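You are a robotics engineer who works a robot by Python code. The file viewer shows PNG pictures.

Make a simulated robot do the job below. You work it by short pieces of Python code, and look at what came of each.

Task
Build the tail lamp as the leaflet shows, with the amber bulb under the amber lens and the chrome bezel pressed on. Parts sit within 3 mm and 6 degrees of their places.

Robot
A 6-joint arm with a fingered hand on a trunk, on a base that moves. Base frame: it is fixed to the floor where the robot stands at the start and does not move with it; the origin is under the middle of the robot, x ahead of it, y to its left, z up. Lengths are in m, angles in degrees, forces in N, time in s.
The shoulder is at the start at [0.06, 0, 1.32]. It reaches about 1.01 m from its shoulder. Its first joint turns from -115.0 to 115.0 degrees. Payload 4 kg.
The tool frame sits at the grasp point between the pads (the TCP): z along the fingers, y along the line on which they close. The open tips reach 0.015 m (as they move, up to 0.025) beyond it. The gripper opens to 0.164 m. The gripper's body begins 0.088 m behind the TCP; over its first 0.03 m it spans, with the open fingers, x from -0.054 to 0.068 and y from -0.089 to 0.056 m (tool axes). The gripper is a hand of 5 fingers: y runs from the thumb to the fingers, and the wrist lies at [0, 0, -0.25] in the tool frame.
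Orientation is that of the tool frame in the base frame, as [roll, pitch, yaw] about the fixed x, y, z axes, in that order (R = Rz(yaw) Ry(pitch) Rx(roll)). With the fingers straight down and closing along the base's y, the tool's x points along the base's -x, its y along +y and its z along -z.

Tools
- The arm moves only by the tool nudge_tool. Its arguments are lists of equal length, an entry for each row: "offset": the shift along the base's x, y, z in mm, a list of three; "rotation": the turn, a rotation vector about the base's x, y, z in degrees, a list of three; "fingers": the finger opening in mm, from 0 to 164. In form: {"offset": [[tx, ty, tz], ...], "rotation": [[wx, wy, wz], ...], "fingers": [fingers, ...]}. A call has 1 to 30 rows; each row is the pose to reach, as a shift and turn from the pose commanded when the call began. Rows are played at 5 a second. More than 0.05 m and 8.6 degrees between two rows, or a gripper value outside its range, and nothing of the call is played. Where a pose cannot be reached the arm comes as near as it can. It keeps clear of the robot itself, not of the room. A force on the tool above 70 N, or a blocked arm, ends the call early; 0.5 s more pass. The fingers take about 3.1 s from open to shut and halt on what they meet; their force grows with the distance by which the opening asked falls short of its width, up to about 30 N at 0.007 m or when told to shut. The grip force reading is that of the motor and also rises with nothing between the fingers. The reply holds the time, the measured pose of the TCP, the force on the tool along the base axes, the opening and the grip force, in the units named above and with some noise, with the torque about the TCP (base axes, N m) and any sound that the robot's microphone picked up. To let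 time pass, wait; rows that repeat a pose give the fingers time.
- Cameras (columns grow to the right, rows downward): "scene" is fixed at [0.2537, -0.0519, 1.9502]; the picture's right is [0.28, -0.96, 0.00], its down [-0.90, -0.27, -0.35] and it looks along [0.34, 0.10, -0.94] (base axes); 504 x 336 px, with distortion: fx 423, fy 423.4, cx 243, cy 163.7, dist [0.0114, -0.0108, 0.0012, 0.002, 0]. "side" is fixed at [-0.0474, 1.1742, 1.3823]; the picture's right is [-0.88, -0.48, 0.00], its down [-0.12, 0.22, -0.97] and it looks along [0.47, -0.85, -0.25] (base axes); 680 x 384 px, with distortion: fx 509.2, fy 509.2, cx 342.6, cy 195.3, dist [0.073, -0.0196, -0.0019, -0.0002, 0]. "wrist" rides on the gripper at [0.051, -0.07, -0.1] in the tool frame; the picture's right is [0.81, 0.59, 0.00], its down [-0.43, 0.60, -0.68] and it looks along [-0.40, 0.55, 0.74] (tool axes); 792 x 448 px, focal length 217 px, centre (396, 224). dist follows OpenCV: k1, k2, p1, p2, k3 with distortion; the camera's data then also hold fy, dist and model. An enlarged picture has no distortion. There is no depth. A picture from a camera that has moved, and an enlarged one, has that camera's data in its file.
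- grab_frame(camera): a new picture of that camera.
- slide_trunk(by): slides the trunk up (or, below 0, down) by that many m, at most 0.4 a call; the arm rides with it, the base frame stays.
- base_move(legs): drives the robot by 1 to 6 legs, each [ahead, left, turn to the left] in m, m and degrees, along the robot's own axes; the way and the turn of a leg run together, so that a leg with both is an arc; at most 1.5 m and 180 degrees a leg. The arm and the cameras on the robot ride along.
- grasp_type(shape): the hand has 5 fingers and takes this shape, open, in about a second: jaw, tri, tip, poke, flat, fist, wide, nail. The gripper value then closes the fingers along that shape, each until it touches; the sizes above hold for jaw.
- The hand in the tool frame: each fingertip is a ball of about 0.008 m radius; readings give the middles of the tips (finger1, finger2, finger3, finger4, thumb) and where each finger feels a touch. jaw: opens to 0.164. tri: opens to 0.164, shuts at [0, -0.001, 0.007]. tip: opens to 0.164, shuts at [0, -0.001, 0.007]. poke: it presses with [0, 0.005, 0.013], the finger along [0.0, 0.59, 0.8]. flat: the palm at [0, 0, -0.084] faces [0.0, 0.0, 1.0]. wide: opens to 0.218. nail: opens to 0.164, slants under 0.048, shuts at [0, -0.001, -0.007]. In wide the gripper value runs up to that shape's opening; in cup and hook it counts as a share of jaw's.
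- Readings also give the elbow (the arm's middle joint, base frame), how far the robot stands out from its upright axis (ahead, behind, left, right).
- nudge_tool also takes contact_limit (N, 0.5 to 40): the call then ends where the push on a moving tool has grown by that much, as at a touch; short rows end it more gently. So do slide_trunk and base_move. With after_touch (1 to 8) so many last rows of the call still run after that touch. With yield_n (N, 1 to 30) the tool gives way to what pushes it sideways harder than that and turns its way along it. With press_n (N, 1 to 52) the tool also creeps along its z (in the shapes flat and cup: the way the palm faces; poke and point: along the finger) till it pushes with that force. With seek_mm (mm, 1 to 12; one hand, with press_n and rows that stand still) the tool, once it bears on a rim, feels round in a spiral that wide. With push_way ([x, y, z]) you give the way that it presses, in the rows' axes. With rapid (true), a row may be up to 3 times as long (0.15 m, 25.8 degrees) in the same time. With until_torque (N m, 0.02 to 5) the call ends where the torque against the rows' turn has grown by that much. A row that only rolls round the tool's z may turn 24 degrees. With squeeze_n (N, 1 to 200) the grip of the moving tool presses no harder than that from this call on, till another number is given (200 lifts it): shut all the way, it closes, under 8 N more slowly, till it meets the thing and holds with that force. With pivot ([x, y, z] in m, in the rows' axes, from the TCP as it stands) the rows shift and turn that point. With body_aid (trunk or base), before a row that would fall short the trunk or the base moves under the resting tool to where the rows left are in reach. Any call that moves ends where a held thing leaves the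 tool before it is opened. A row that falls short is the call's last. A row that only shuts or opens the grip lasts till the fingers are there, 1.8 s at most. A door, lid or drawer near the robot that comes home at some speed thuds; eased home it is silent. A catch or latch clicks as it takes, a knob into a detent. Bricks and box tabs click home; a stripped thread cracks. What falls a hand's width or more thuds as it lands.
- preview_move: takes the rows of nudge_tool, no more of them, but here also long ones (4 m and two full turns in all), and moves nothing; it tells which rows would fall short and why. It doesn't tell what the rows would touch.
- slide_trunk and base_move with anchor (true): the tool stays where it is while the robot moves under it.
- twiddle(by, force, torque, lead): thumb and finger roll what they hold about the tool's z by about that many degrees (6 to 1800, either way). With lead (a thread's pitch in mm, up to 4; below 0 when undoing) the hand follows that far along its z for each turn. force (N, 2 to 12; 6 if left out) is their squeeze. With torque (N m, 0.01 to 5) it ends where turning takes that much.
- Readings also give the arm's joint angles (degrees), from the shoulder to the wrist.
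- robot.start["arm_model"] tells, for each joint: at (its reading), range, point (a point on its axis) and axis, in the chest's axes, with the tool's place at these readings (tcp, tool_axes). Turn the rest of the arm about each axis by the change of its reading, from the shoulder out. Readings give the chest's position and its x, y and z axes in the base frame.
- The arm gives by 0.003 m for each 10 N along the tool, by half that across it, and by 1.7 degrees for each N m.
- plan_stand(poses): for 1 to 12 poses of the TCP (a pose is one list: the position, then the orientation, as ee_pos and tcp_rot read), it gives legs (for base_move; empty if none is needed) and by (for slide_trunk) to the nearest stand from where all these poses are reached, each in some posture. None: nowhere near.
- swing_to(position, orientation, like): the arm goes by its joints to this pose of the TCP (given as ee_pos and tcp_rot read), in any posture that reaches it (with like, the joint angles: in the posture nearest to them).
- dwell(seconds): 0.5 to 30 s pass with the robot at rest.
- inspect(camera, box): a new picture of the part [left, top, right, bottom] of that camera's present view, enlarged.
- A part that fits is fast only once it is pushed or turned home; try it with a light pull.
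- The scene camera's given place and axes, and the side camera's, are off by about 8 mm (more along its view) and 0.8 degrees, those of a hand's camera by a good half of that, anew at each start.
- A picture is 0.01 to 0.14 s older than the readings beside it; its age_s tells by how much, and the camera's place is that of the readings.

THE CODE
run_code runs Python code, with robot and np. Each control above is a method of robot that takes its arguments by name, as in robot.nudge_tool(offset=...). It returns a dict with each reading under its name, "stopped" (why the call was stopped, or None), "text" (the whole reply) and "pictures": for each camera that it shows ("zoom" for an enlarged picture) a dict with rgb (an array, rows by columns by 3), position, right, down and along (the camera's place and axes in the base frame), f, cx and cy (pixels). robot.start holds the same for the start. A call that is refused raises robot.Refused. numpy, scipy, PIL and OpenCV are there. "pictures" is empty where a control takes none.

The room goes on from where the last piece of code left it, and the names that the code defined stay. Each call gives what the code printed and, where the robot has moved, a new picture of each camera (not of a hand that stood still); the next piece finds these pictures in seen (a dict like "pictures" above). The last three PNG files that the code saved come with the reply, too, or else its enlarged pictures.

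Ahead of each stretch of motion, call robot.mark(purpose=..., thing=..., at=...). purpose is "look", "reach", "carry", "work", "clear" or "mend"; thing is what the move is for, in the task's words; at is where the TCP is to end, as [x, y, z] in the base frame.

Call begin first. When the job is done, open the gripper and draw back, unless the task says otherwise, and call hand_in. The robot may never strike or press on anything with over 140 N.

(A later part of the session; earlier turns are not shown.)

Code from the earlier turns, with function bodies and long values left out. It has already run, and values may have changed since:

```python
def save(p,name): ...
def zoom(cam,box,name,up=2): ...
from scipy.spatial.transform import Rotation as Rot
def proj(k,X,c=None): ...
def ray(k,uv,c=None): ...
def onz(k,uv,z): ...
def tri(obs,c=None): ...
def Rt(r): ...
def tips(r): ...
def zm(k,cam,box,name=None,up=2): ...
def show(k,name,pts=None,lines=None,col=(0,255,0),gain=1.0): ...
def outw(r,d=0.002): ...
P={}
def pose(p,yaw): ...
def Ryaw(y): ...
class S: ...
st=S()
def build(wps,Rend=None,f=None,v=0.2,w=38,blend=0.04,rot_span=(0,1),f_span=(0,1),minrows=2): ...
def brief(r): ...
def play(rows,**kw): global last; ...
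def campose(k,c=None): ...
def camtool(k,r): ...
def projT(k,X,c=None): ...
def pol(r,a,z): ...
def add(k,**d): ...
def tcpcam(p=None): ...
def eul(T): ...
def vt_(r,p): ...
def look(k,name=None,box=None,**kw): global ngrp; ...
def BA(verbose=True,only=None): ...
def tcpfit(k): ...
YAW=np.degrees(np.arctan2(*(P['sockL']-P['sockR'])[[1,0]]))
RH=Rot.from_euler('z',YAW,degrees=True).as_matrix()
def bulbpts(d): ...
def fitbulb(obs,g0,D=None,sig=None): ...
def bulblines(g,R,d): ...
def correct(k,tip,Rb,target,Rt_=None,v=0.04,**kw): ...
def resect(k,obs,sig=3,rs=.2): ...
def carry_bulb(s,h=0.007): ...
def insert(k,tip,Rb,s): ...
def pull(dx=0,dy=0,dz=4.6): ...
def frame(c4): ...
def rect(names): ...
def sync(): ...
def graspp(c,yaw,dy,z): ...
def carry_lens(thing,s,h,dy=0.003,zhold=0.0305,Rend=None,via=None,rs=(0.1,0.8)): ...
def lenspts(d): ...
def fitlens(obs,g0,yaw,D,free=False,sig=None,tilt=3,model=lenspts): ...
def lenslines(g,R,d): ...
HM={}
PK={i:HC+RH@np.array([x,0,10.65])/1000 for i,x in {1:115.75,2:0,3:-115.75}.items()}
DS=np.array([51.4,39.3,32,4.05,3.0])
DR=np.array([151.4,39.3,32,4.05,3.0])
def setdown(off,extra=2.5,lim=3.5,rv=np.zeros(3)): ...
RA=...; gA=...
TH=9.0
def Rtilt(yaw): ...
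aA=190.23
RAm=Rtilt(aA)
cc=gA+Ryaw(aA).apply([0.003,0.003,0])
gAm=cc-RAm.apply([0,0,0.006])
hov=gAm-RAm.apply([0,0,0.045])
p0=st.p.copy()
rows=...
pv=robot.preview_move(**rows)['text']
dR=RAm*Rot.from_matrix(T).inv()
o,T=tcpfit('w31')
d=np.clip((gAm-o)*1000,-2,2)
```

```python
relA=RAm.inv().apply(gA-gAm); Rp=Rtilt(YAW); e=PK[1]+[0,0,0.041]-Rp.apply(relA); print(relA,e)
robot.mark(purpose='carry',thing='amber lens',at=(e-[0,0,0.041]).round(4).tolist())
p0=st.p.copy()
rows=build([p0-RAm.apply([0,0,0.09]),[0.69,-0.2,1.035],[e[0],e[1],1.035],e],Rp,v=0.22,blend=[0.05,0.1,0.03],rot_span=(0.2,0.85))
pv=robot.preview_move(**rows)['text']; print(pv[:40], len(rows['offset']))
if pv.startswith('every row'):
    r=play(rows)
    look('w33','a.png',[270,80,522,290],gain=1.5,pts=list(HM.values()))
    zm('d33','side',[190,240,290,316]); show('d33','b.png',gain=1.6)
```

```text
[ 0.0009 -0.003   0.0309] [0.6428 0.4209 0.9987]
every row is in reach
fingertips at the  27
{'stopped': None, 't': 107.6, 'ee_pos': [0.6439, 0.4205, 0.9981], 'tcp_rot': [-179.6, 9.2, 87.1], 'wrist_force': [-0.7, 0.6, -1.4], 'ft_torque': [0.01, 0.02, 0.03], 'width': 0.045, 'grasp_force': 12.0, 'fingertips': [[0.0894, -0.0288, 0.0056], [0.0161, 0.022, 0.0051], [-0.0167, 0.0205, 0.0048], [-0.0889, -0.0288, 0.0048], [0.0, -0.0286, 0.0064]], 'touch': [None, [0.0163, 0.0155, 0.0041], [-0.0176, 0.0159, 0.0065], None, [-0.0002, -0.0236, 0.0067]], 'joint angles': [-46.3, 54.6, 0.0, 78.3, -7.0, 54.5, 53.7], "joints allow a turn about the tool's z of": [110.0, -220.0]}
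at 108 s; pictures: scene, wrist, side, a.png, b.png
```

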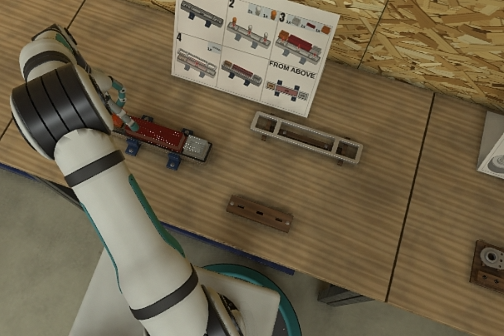

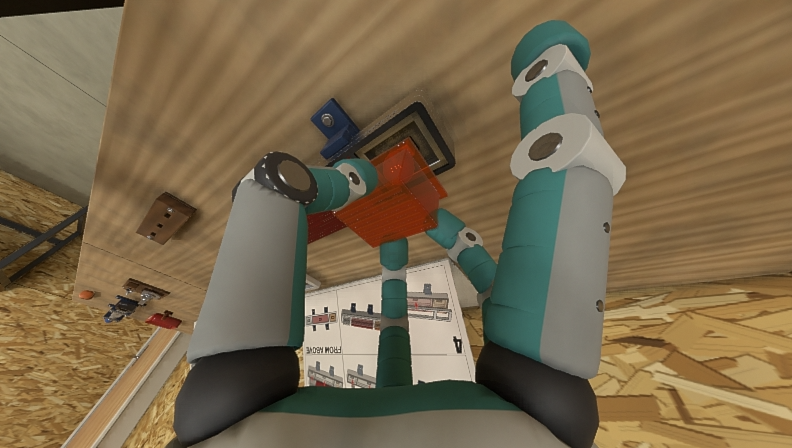

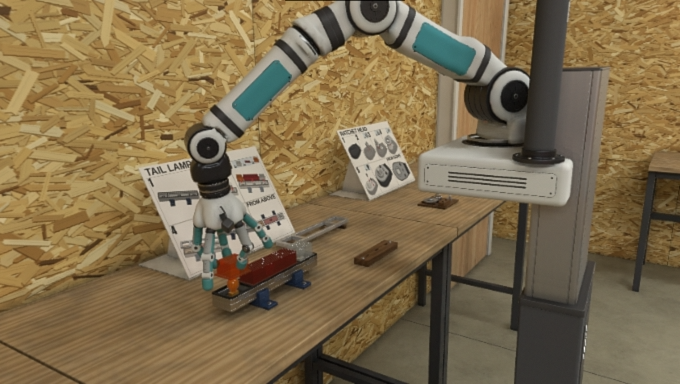

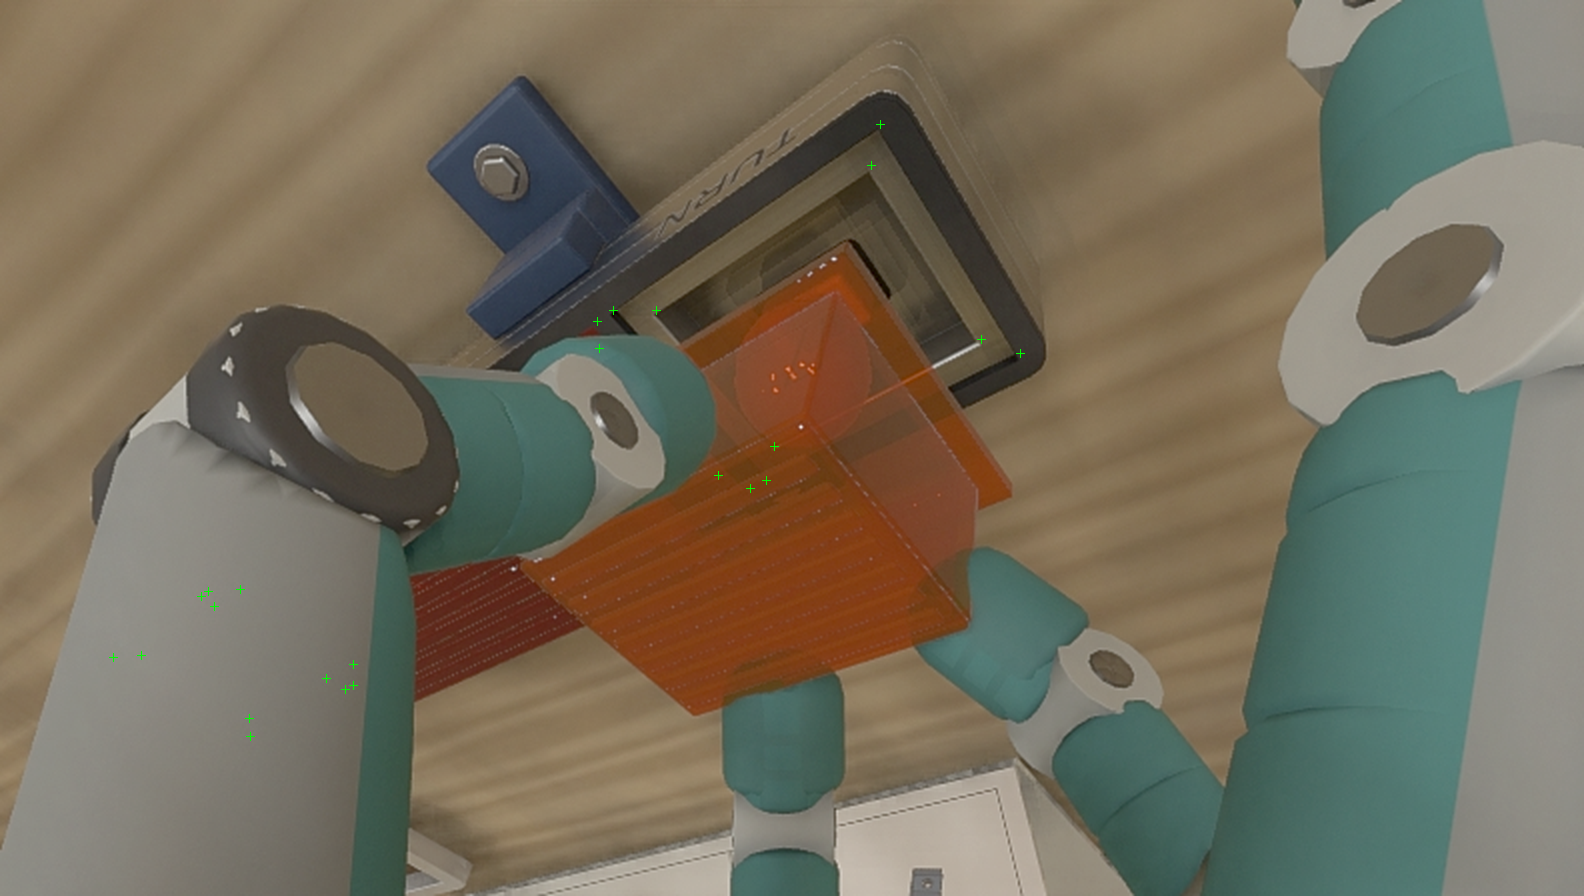

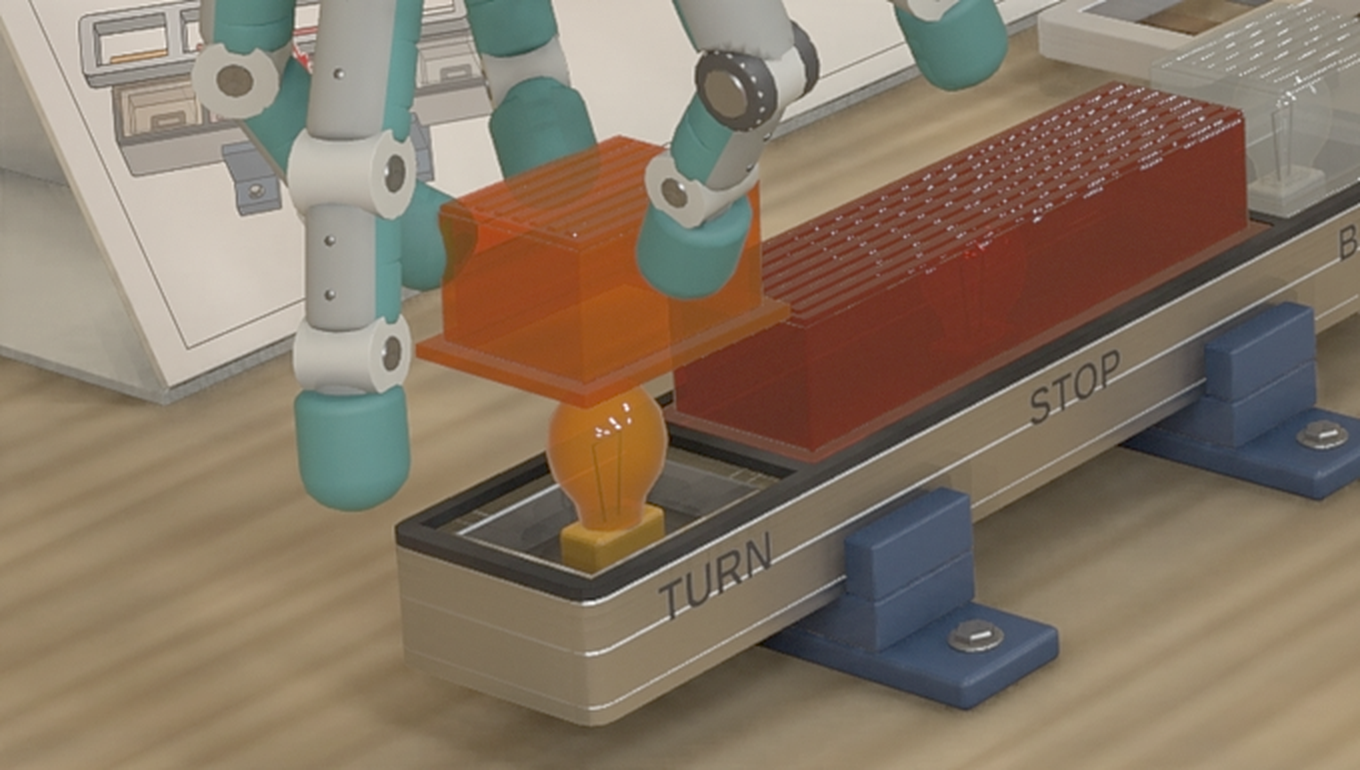

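```python
resect('w33',dict(boltL=(499,175),G1NL=(879,130),Q1NL=(870,169),G1FL=(1018,358),Q1FL=(980,344),Q1NR=(655,314),G1NR=(611,315)))
ob={'w33':dict(bLN=(847,241),tLN=(802,421),tLF=(970,625),tRF=(695,716),tRN=(519,566),fLF=(1013,495),rLN=(835,292)),'d33':dict(bLF=(416,356),fLF=(416,344),bLN=(586,408),fLN=(586,395),tLF=(439,207),fRN=(790,305),bRN=(790,316),tRF=(616,134),tLN=(578,247))}
g,Rl,_=fitlens(ob,PK[1]+[0,0,.04],YAW,DS,sig={'w33':2.5,'d33':2}); print(RH.T@(g-PK[1])*1000)
show('w33','a.png',lines=lenslines(g,Rl,DS),pts=list(HM.values()),gain=1.5); show('d33','b.png',lines=lenslines(g,Rl,DS),pts=list(HM.values()),gain=1.5)
```

```text
resect [ 0.3 -0.7  0. ] [ 0.01  0.04 -0.03] [ 0.  2. -0. -1. -0.  1.  1.  0. -0. -1. -1. -0.  1. -1.]
tcp [0.6424 0.421  0.9973] [-179.5391    9.1423   87.0448]
base [0.6386 0.4169 0.9664] rot [ 1.2215 -1.018   0.33  ] dims [51.4  39.3  32.    4.05  3.  ]
{'w33': {'bLN': [1, 0], 'tLN': [1, -1], 'tLF': [1, 1], 'tRF': [1, 0], 'tRN': [1, 1], 'fLF': [0, 1], 'rLN': [2, -1]}, 'd33': {'bLF': [1, 1], 'fLF': [1, -1], 'bLN': [1, 0], 'fLN': [0, -1], 'tLF': [1, 1], 'fRN': [-1, -2], 'bRN': [-1, 0], 'tRF': [3, 3], 'tLN': [3, 1]}}
[-0.2608  1.0257 39.3879]
at 108 s; pictures: a.png, b.png
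```

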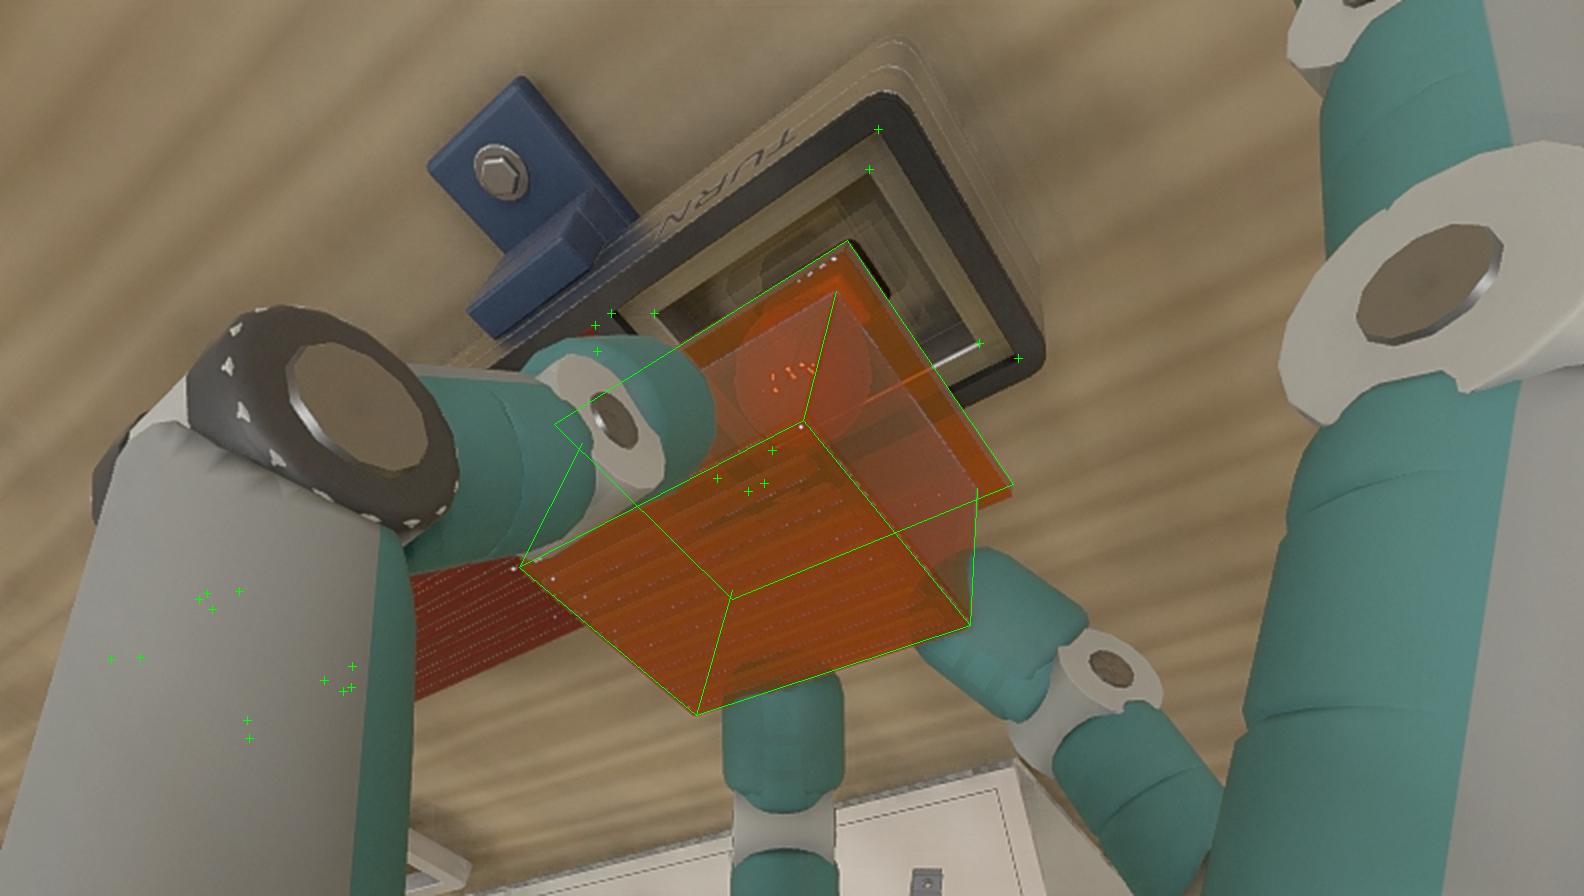

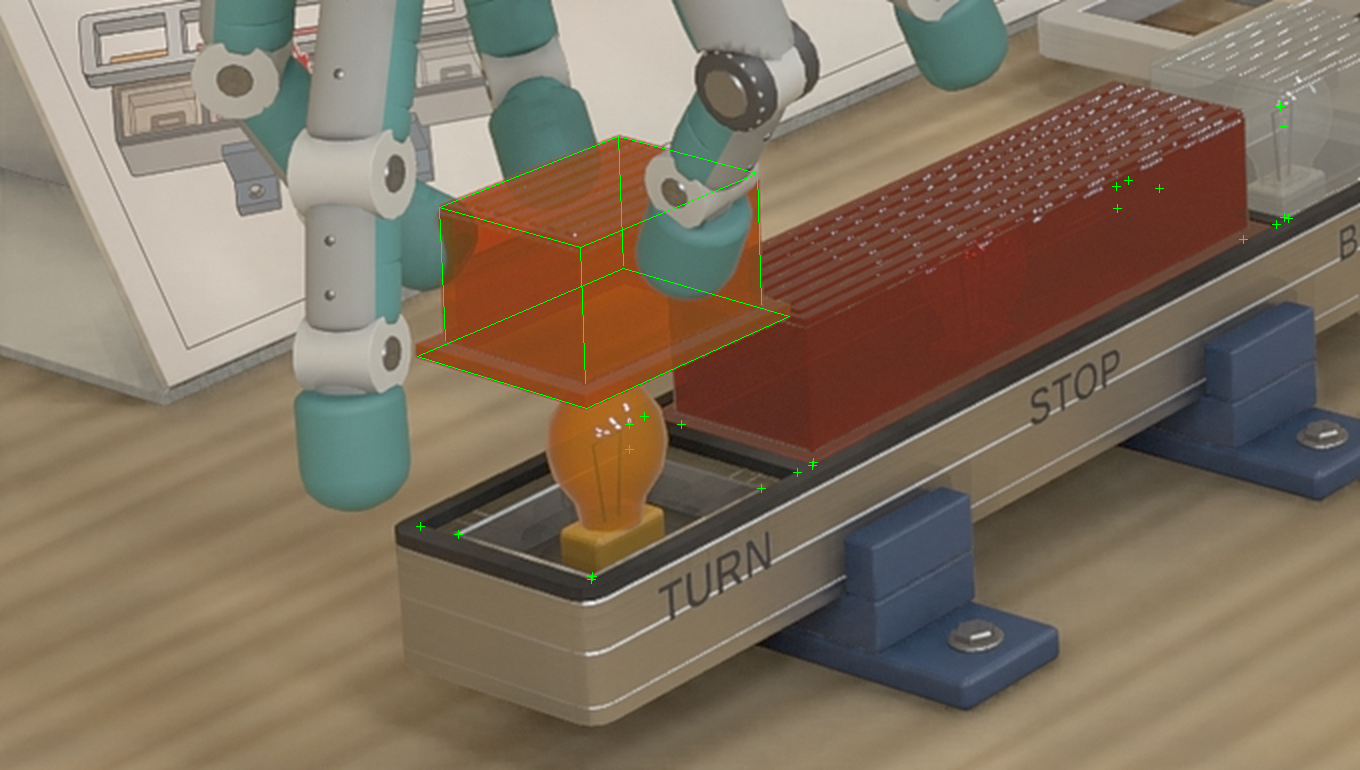

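```python
d,dR=correct('w33',g,Rl,PK[1]+[0,0,0.0048])
r=play(build([st.p+d*[1,1,0.4],st.p+d],dR*st.R,v=0.04,blend=0.008,rot_span=(0,0.5)))
look('w34','a.png',[320,110,480,260],gain=1.7)
zm('d34','side',[200,255,276,313]); show('d34','b.png',gain=1.7)
```

```text
shift [  1.6139   0.8312 -34.7562] turn [-1.2215  1.018  -0.33  ]
{'stopped': None, 't': 109.1, 'ee_pos': [0.6435, 0.4221, 0.9644], 'tcp_rot': [-178.8, 10.5, 86.7], 'wrist_force': [-0.7, -0.3, 0.1], 'ft_torque': [-0.01, -0.03, -0.02], 'width': 0.0451, 'grasp_force': 11.7, 'fingertips': [[0.0894, -0.0288, 0.0056], [0.0168, 0.0219, 0.0053], [-0.0169, 0.0214, 0.0064], [-0.0889, -0.0288, 0.0048], [0.0, -0.0286, 0.0064]], 'touch': [None, [0.017, 0.0164, 0.0046], [-0.016, 0.0161, 0.0061], None, [0.0004, -0.0244, 0.0062]], 'joint angles': [-46.5, 59.5, 0.0, 74.5, -7.1, 54.8, 54.4], "joints allow a turn about the tool's z of": [110.0, -220.0]}
at 109 s; pictures: scene, wrist, side, a.png, b.png
```

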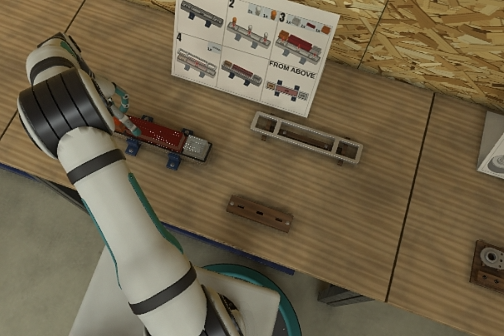

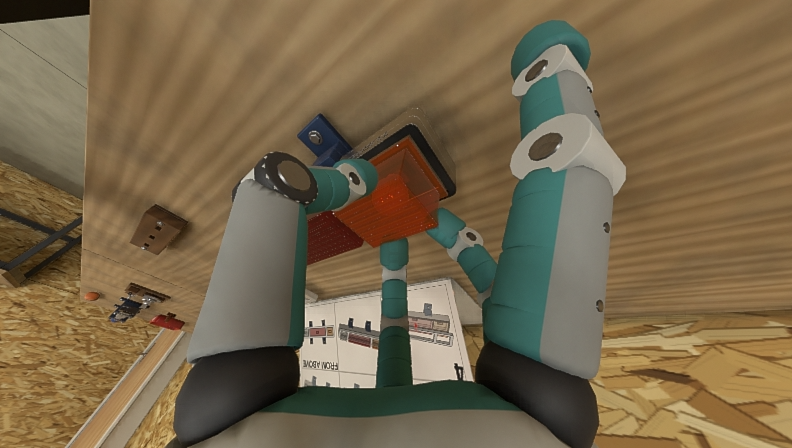

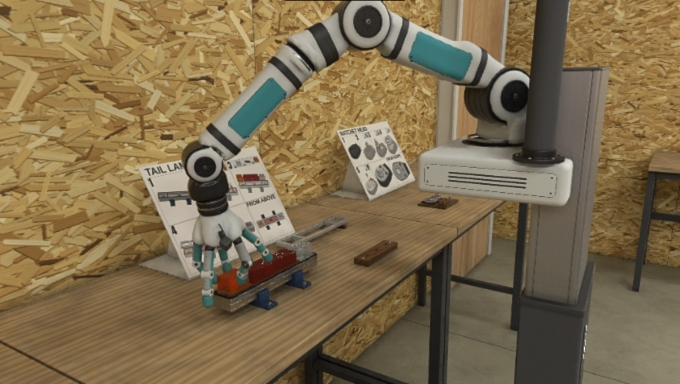

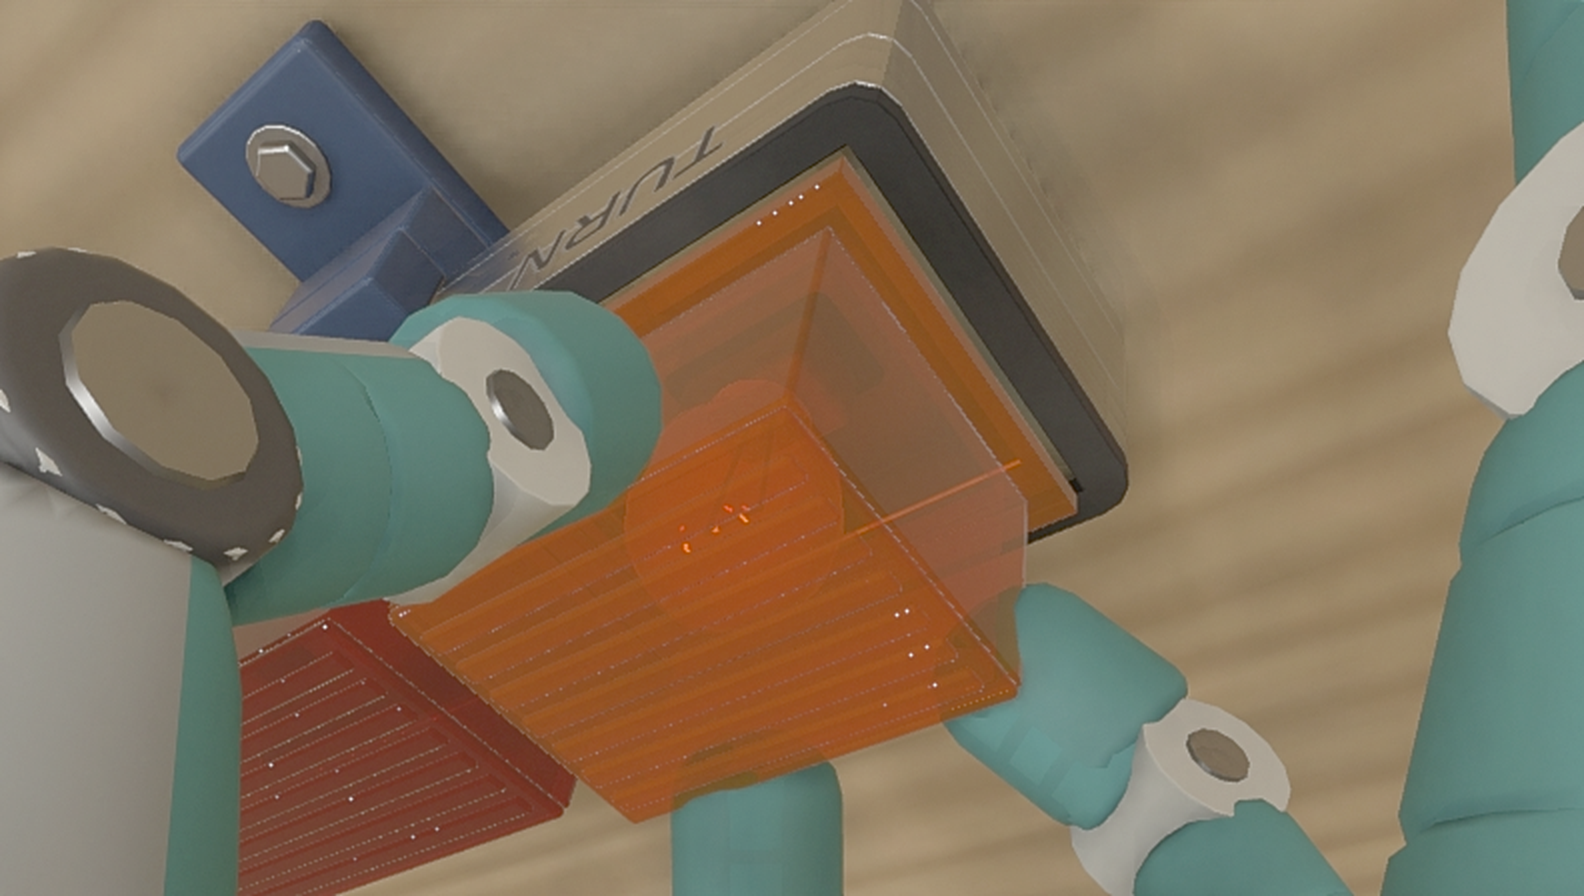

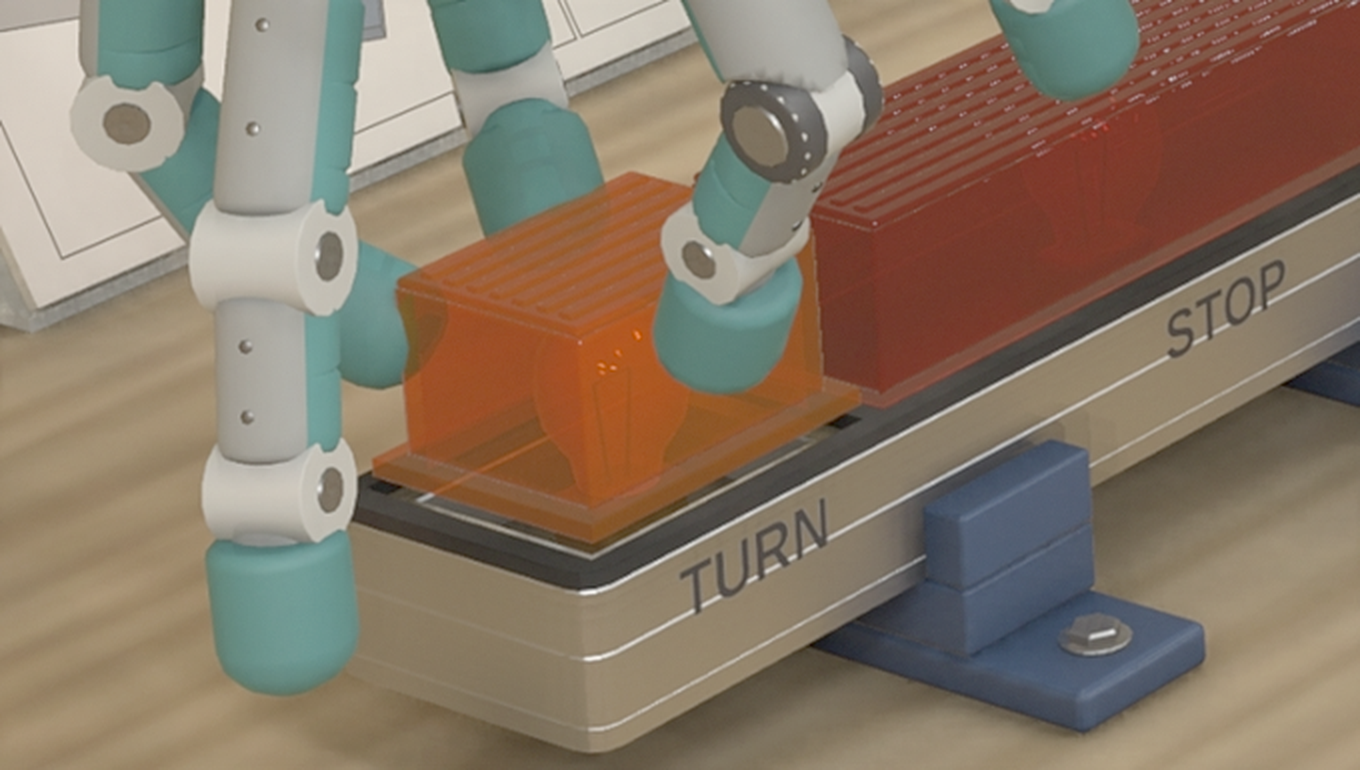

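```python
resect('w34',dict(boltL=(284,171),G1NL=(845,146),G1FL=(1084,486),Q1FL=(1021,461)))
ob={'w34':dict(bLN=(843,155),tLN=(787,401),tLF=(1018,696),tRF=(636,823),tRN=(389,617),fLF=(1078,513),rLN=(829,228)),'d34':dict(bLF=(373,477),fLF=(372,460),bLN=(595,542),fLN=(594,525),tLF=(397,281),fRN=(861,391),bRN=(861,405),tRF=(630,172),tLN=(579,336))}
g,Rl,_=fitlens(ob,PK[1]+[0,0,.005],YAW,DS,sig={'w34':3,'d34':2.5}); print(RH.T@(g-PK[1])*1000, (g-PK[1])*1000)
for n,v in lenspts(DS).items():
    if n[0]=='b': print(n,RH.T@(g+Rl@v-PK[1])*1000)
print([ (n,np.round(proj('d34',P[n]))) for n in ('G1NL','G1FL','G1NR')])
```

```text
resect [ 1.  -1.5 -0.1] [ 0.03 -0.01  0.05] [-0.  0.  3. -1. -2.  1. -1. -0.]
tcp [0.6432 0.4232 0.9643] [-178.766    10.6009   86.6898]
base [0.6387 0.418  0.9331] rot [-0.5657 -0.0367  0.0045] dims [51.4  39.3  32.    4.05  3.  ]
{'w34': {'bLN': [-1, 1], 'tLN': [-4, 4], 'tLF': [0, -4], 'tRF': [-2, -1], 'tRN': [-2, -3], 'fLF': [-2, -1], 'rLN': [-1, -1]}, 'd34': {'bLF': [1, -2], 'fLF': [0, -2], 'bLN': [-2, 2], 'fLN': [-3, 1], 'tLF': [-1, 2], 'fRN': [-5, -4], 'bRN': [-4, -1], 'tRF': [-1, 2], 'tLN': [-1, 0]}}
[0.8591 0.989  6.0969] [-0.934   0.9185  6.0969]
bLN [30.6057 24.6911  5.7753]
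bLF [ 30.6096 -22.7089   5.8344]
bRN [-28.8915  24.6868   6.3593]
bRF [-28.8875 -22.7132   6.4185]
[('G1NL', array([592., 561.])), ('G1FL', array([368., 491.])), ('G1NR', array([862., 421.]))]
at 109 s; pictures: none, as the robot has not moved
```

```python
r=setdown(np.array([-0.95,0.7,6.1]),extra=3,lim=4)
look('w35','a.png',[320,110,480,260],gain=1.7)
zm('d35','side',[200,255,276,313]); show('d35','b.png',gain=1.7,lines=lenslines(PK[1],RH,DS))
```

```text
{'stopped': "stopped in row 5: the force on the tool changed by as much as was asked; the commanded pose now lies on the row's line, as far along as the tool got", 't': 110.7, 'ee_pos': [0.6481, 0.4227, 0.962], 'tcp_rot': [-178.9, 10.5, 86.7], 'wrist_force': [-0.6, -0.3, 1.0], 'ft_torque': [0.0, -0.03, -0.03], 'width': 0.0453, 'grasp_force': 12.0, 'fingertips': [[0.0894, -0.0288, 0.0056], [0.0168, 0.0219, 0.0053], [-0.0169, 0.0214, 0.0064], [-0.0889, -0.0288, 0.0048], [0.0, -0.0286, 0.0064]], 'touch': [None, [0.0163, 0.0149, 0.0055], [-0.0164, 0.0155, 0.0056], None, [-0.0002, -0.0248, 0.0058]], 'joint angles': [-46.3, 60.0, 0.0, 74.1, -7.2, 54.7, 54.3], "joints allow a turn about the tool's z of": [110.0, -220.0], 'stopped in row 5': "the force on the tool changed by as much as was asked; the commanded pose now lies on the row's line, as far along as the tool got"}
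at 111 s; pictures: scene, wrist, side, a.png, b.png
```

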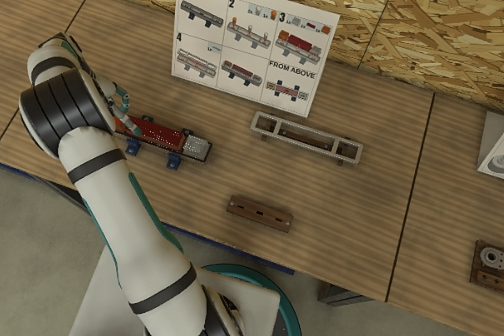

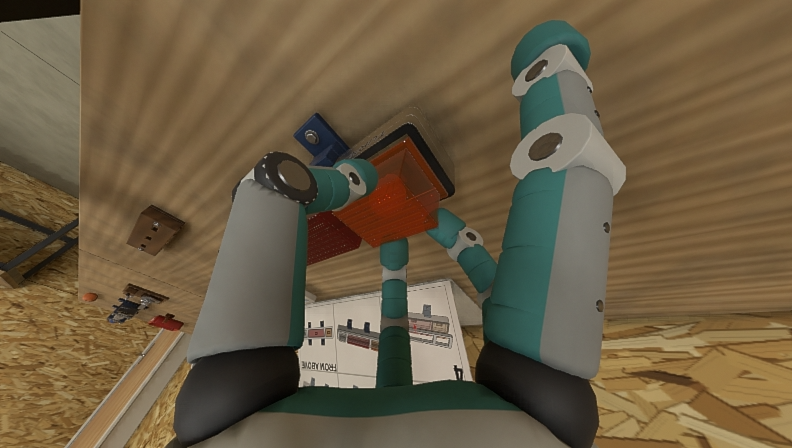

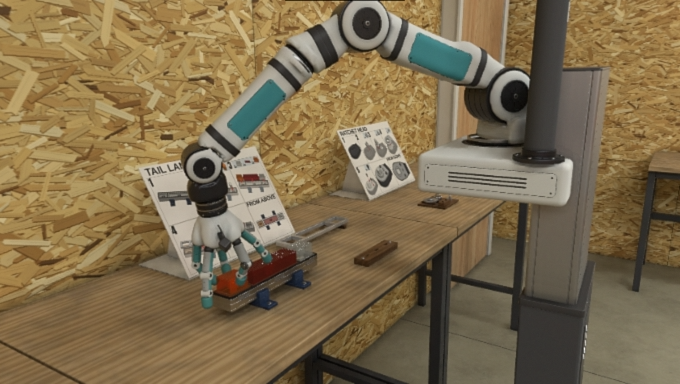

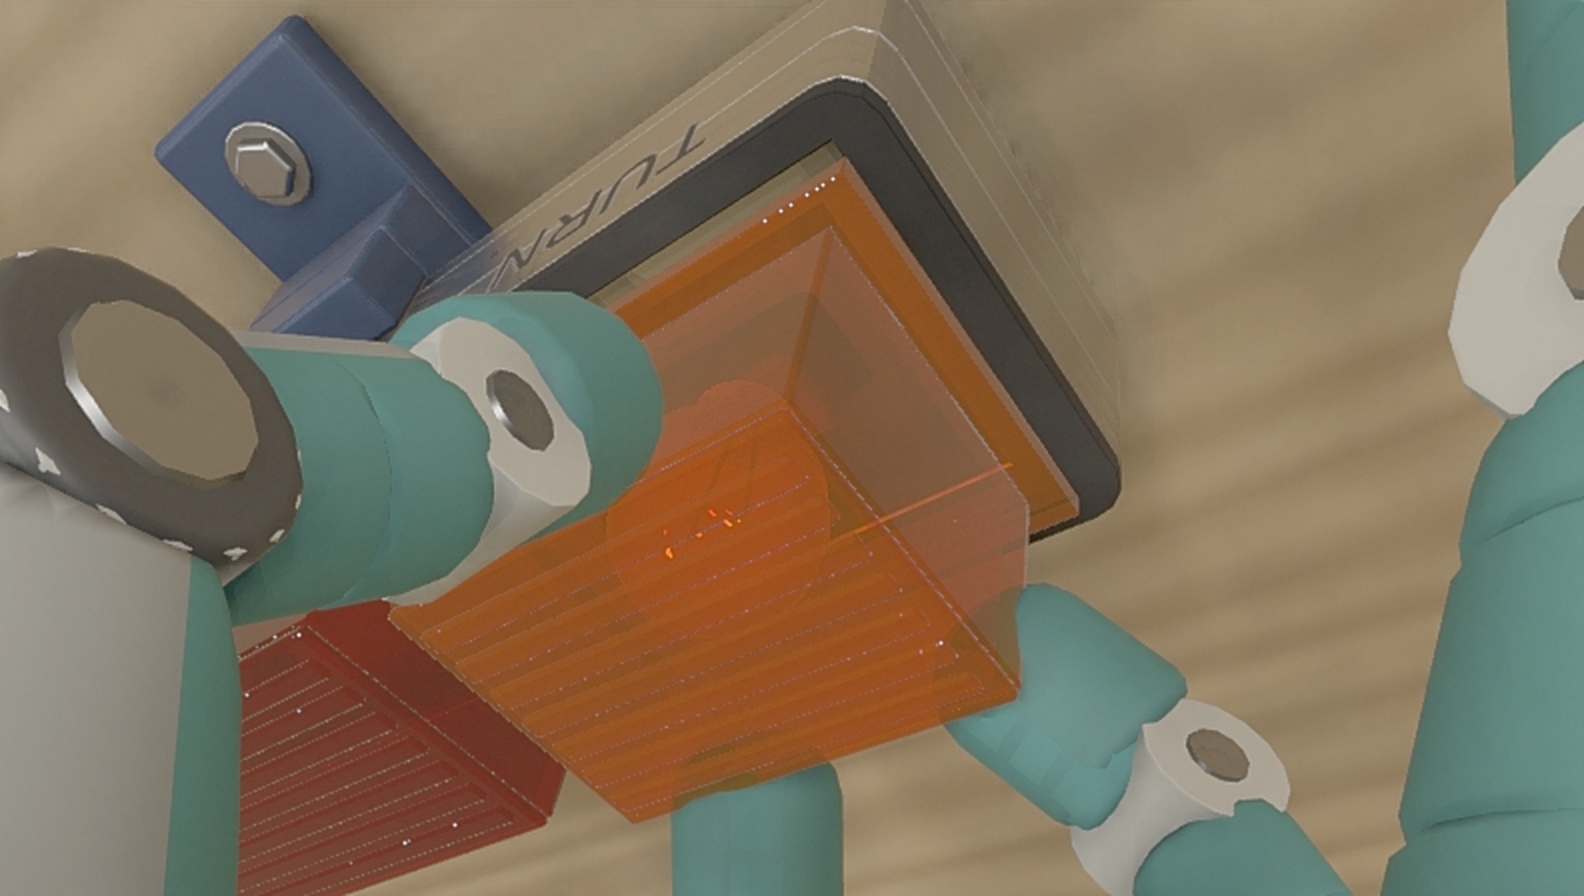

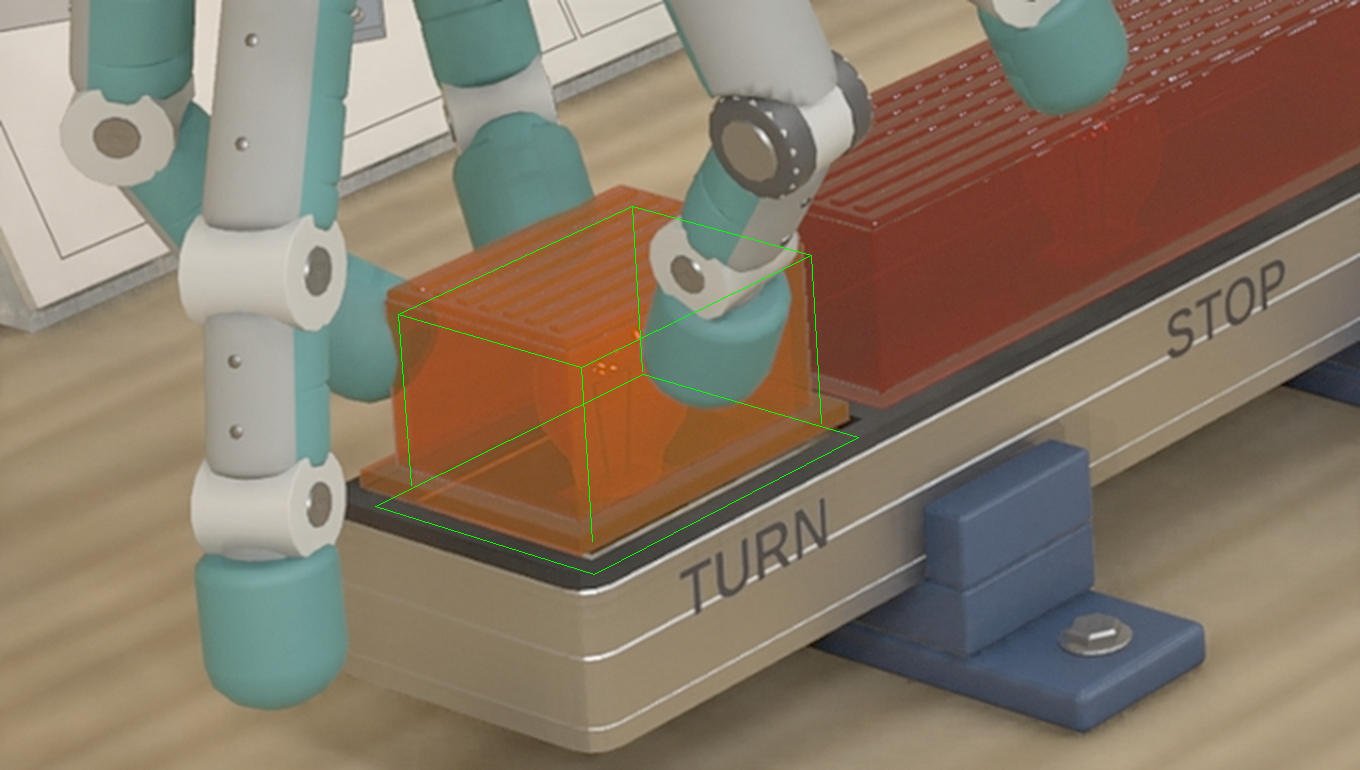

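```python
resect('w35',dict(boltL=(263,168),G1NL=(831,141),Q1FL=(1013,464)))
ob={'w35':dict(bLN=(845,155),tLN=(789,401),tLF=(1019,697),tRF=(636,823),tRN=(389,618),fLF=(1079,513),rLN=(831,228)),'d35':dict(bLF=(362,489),fLF=(361,472),bLN=(584,556),fLN=(583,539),tLF=(386,293),fRN=(849,403),bRN=(850,419),tRF=(620,184),tLN=(567,349))}
g,Rl,_=fitlens(ob,PK[1]+[0,0,.005],YAW,DS,sig={'w35':3,'d35':2.5}); print(RH.T@(g-PK[1])*1000, (g-PK[1])*1000)
for n,v in lenspts(DS).items():
    if n[0]=='b': print(n,RH.T@(g+Rl@v-PK[1])*1000)
```

```text
resect [-0.9 -1.1 -0.6] [ 0.01 -0.09 -0.05] [-1.  1.  2. -1. -2. -0.]
tcp [0.6453 0.4228 0.9611] [-178.7992   10.5242   86.7007]
base [0.6408 0.4181 0.9304] rot [-0.4795 -0.1144 -0.0536] dims [51.4  39.3  32.    4.05  3.  ]
{'w35': {'bLN': [1, 1], 'tLN': [-3, 5], 'tLF': [2, -3], 'tRF': [-1, 1], 'tRN': [-2, -3], 'fLF': [0, 0], 'rLN': [0, -1]}, 'd35': {'bLF': [2, -1], 'fLF': [1, -2], 'bLN': [-2, 1], 'fLN': [-2, 0], 'tLF': [0, 3], 'fRN': [-3, -3], 'bRN': [-3, -2], 'tRF': [0, 3], 'tLN': [1, 1]}}
[ 1.1154 -1.1425  3.4445] [1.2091 1.0428 3.4445]
bLN [30.8863 22.5293  3.1402]
bLF [ 30.8425 -24.8705   3.2593]
bRN [-28.6117  22.5856   3.6297]
bRF [-28.6555 -24.8143   3.7489]
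at 111 s; pictures: none, as the robot has not moved
```

```python
fr=[0.3,0.6,0.85,1,1,1,1,1,1]; zq=[0.1,0,-0.2,-0.5,-1.2,-2.0,-2.9,-3.8,-4.8]
r=play(dict(offset=[[-1.35*a,-1.2*a,z] for a,z in zip(fr,zq)],rotation=[[0,0,0]]*len(zq),fingers=[st.f]*len(zq)),contact_limit=4.5)
look('w36','a.png',[320,110,480,260],gain=1.7)
zm('d36','side',[200,255,276,313]); show('d36','b.png',gain=1.7,lines=lenslines(PK[1],RH,DS))
```

```text
{'stopped': None, 't': 112.7, 'ee_pos': [0.6443, 0.4213, 0.9582], 'tcp_rot': [-178.9, 10.5, 86.7], 'wrist_force': [-0.4, 2.6, 3.7], 'ft_torque': [0.01, 0.0, -0.06], 'width': 0.0453, 'grasp_force': 12.0, 'fingertips': [[0.0894, -0.0288, 0.0056], [0.0168, 0.0219, 0.0053], [-0.0163, 0.0223, 0.0037], [-0.0889, -0.0288, 0.0048], [0.0, -0.0286, 0.0064]], 'touch': [None, [0.0175, 0.016, 0.0046], [-0.0163, 0.0158, 0.0061], None, [0.0003, -0.0247, 0.0066]], 'joint angles': [-46.3, 60.1, 0.0, 74.5, -7.2, 54.2, 54.4], "joints allow a turn about the tool's z of": [110.0, -220.0]}
at 113 s; pictures: scene, wrist, side, a.png, b.png
```

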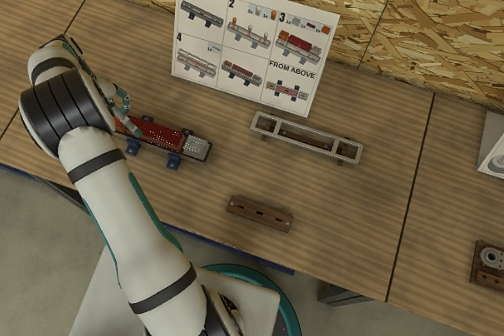

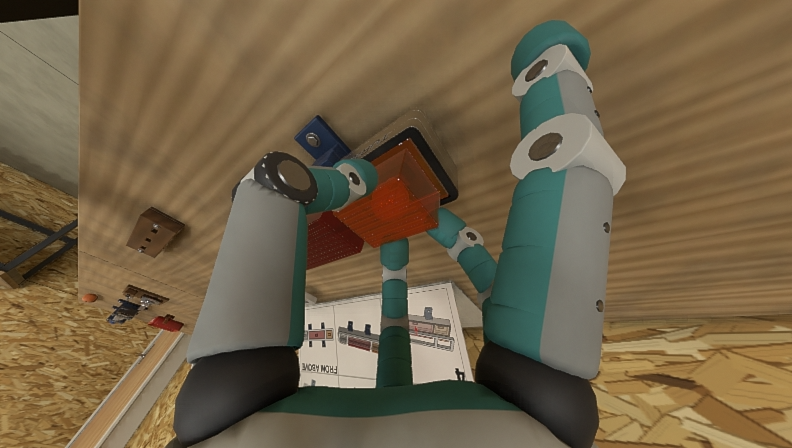

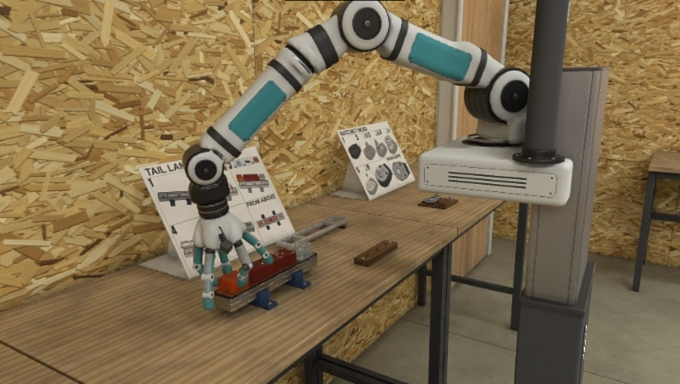

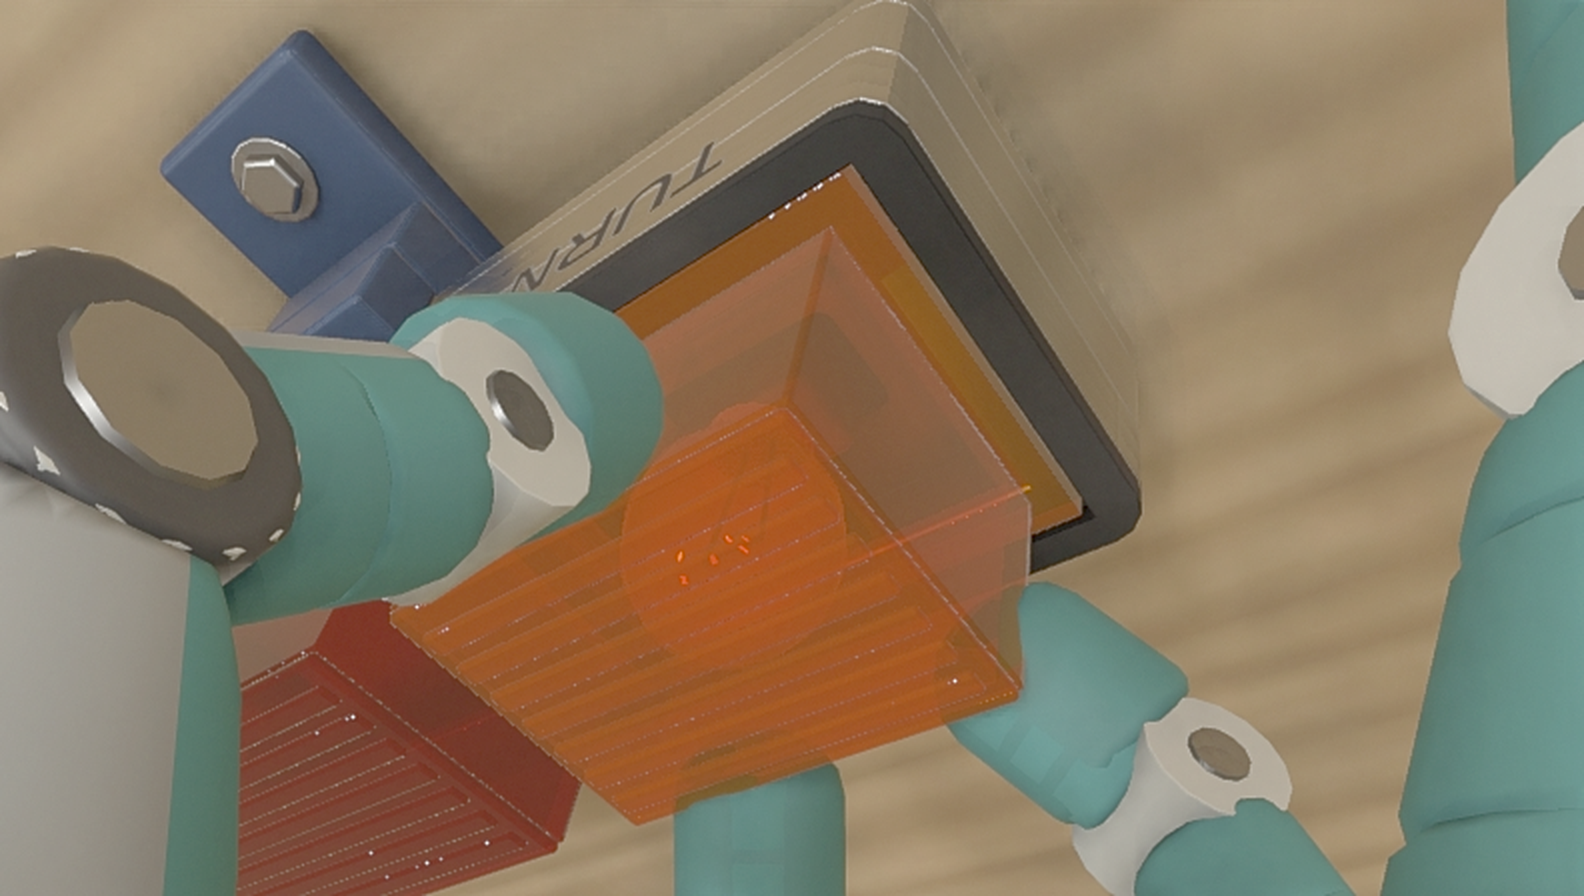

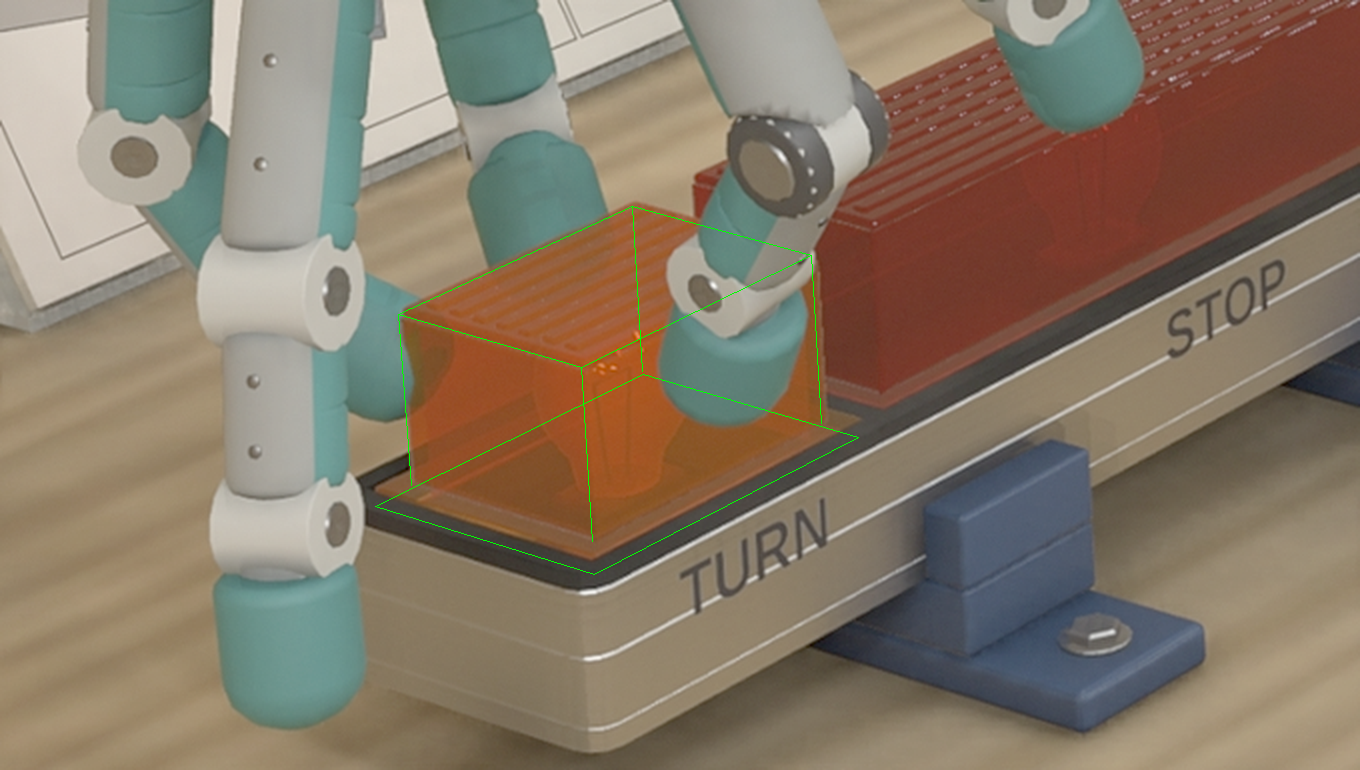

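```python
zm('z1','scene',[245,100,329,156]); show('z1','a.png',gain=1.4)
zm('z2','scene',[288,115,372,171]); show('z2','b.png',gain=1.4)
zm('z3','side',[266,203,360,256]); show('z3','c.png',gain=1.4)
```

```text
at 113 s; pictures: a.png, b.png, c.png
```

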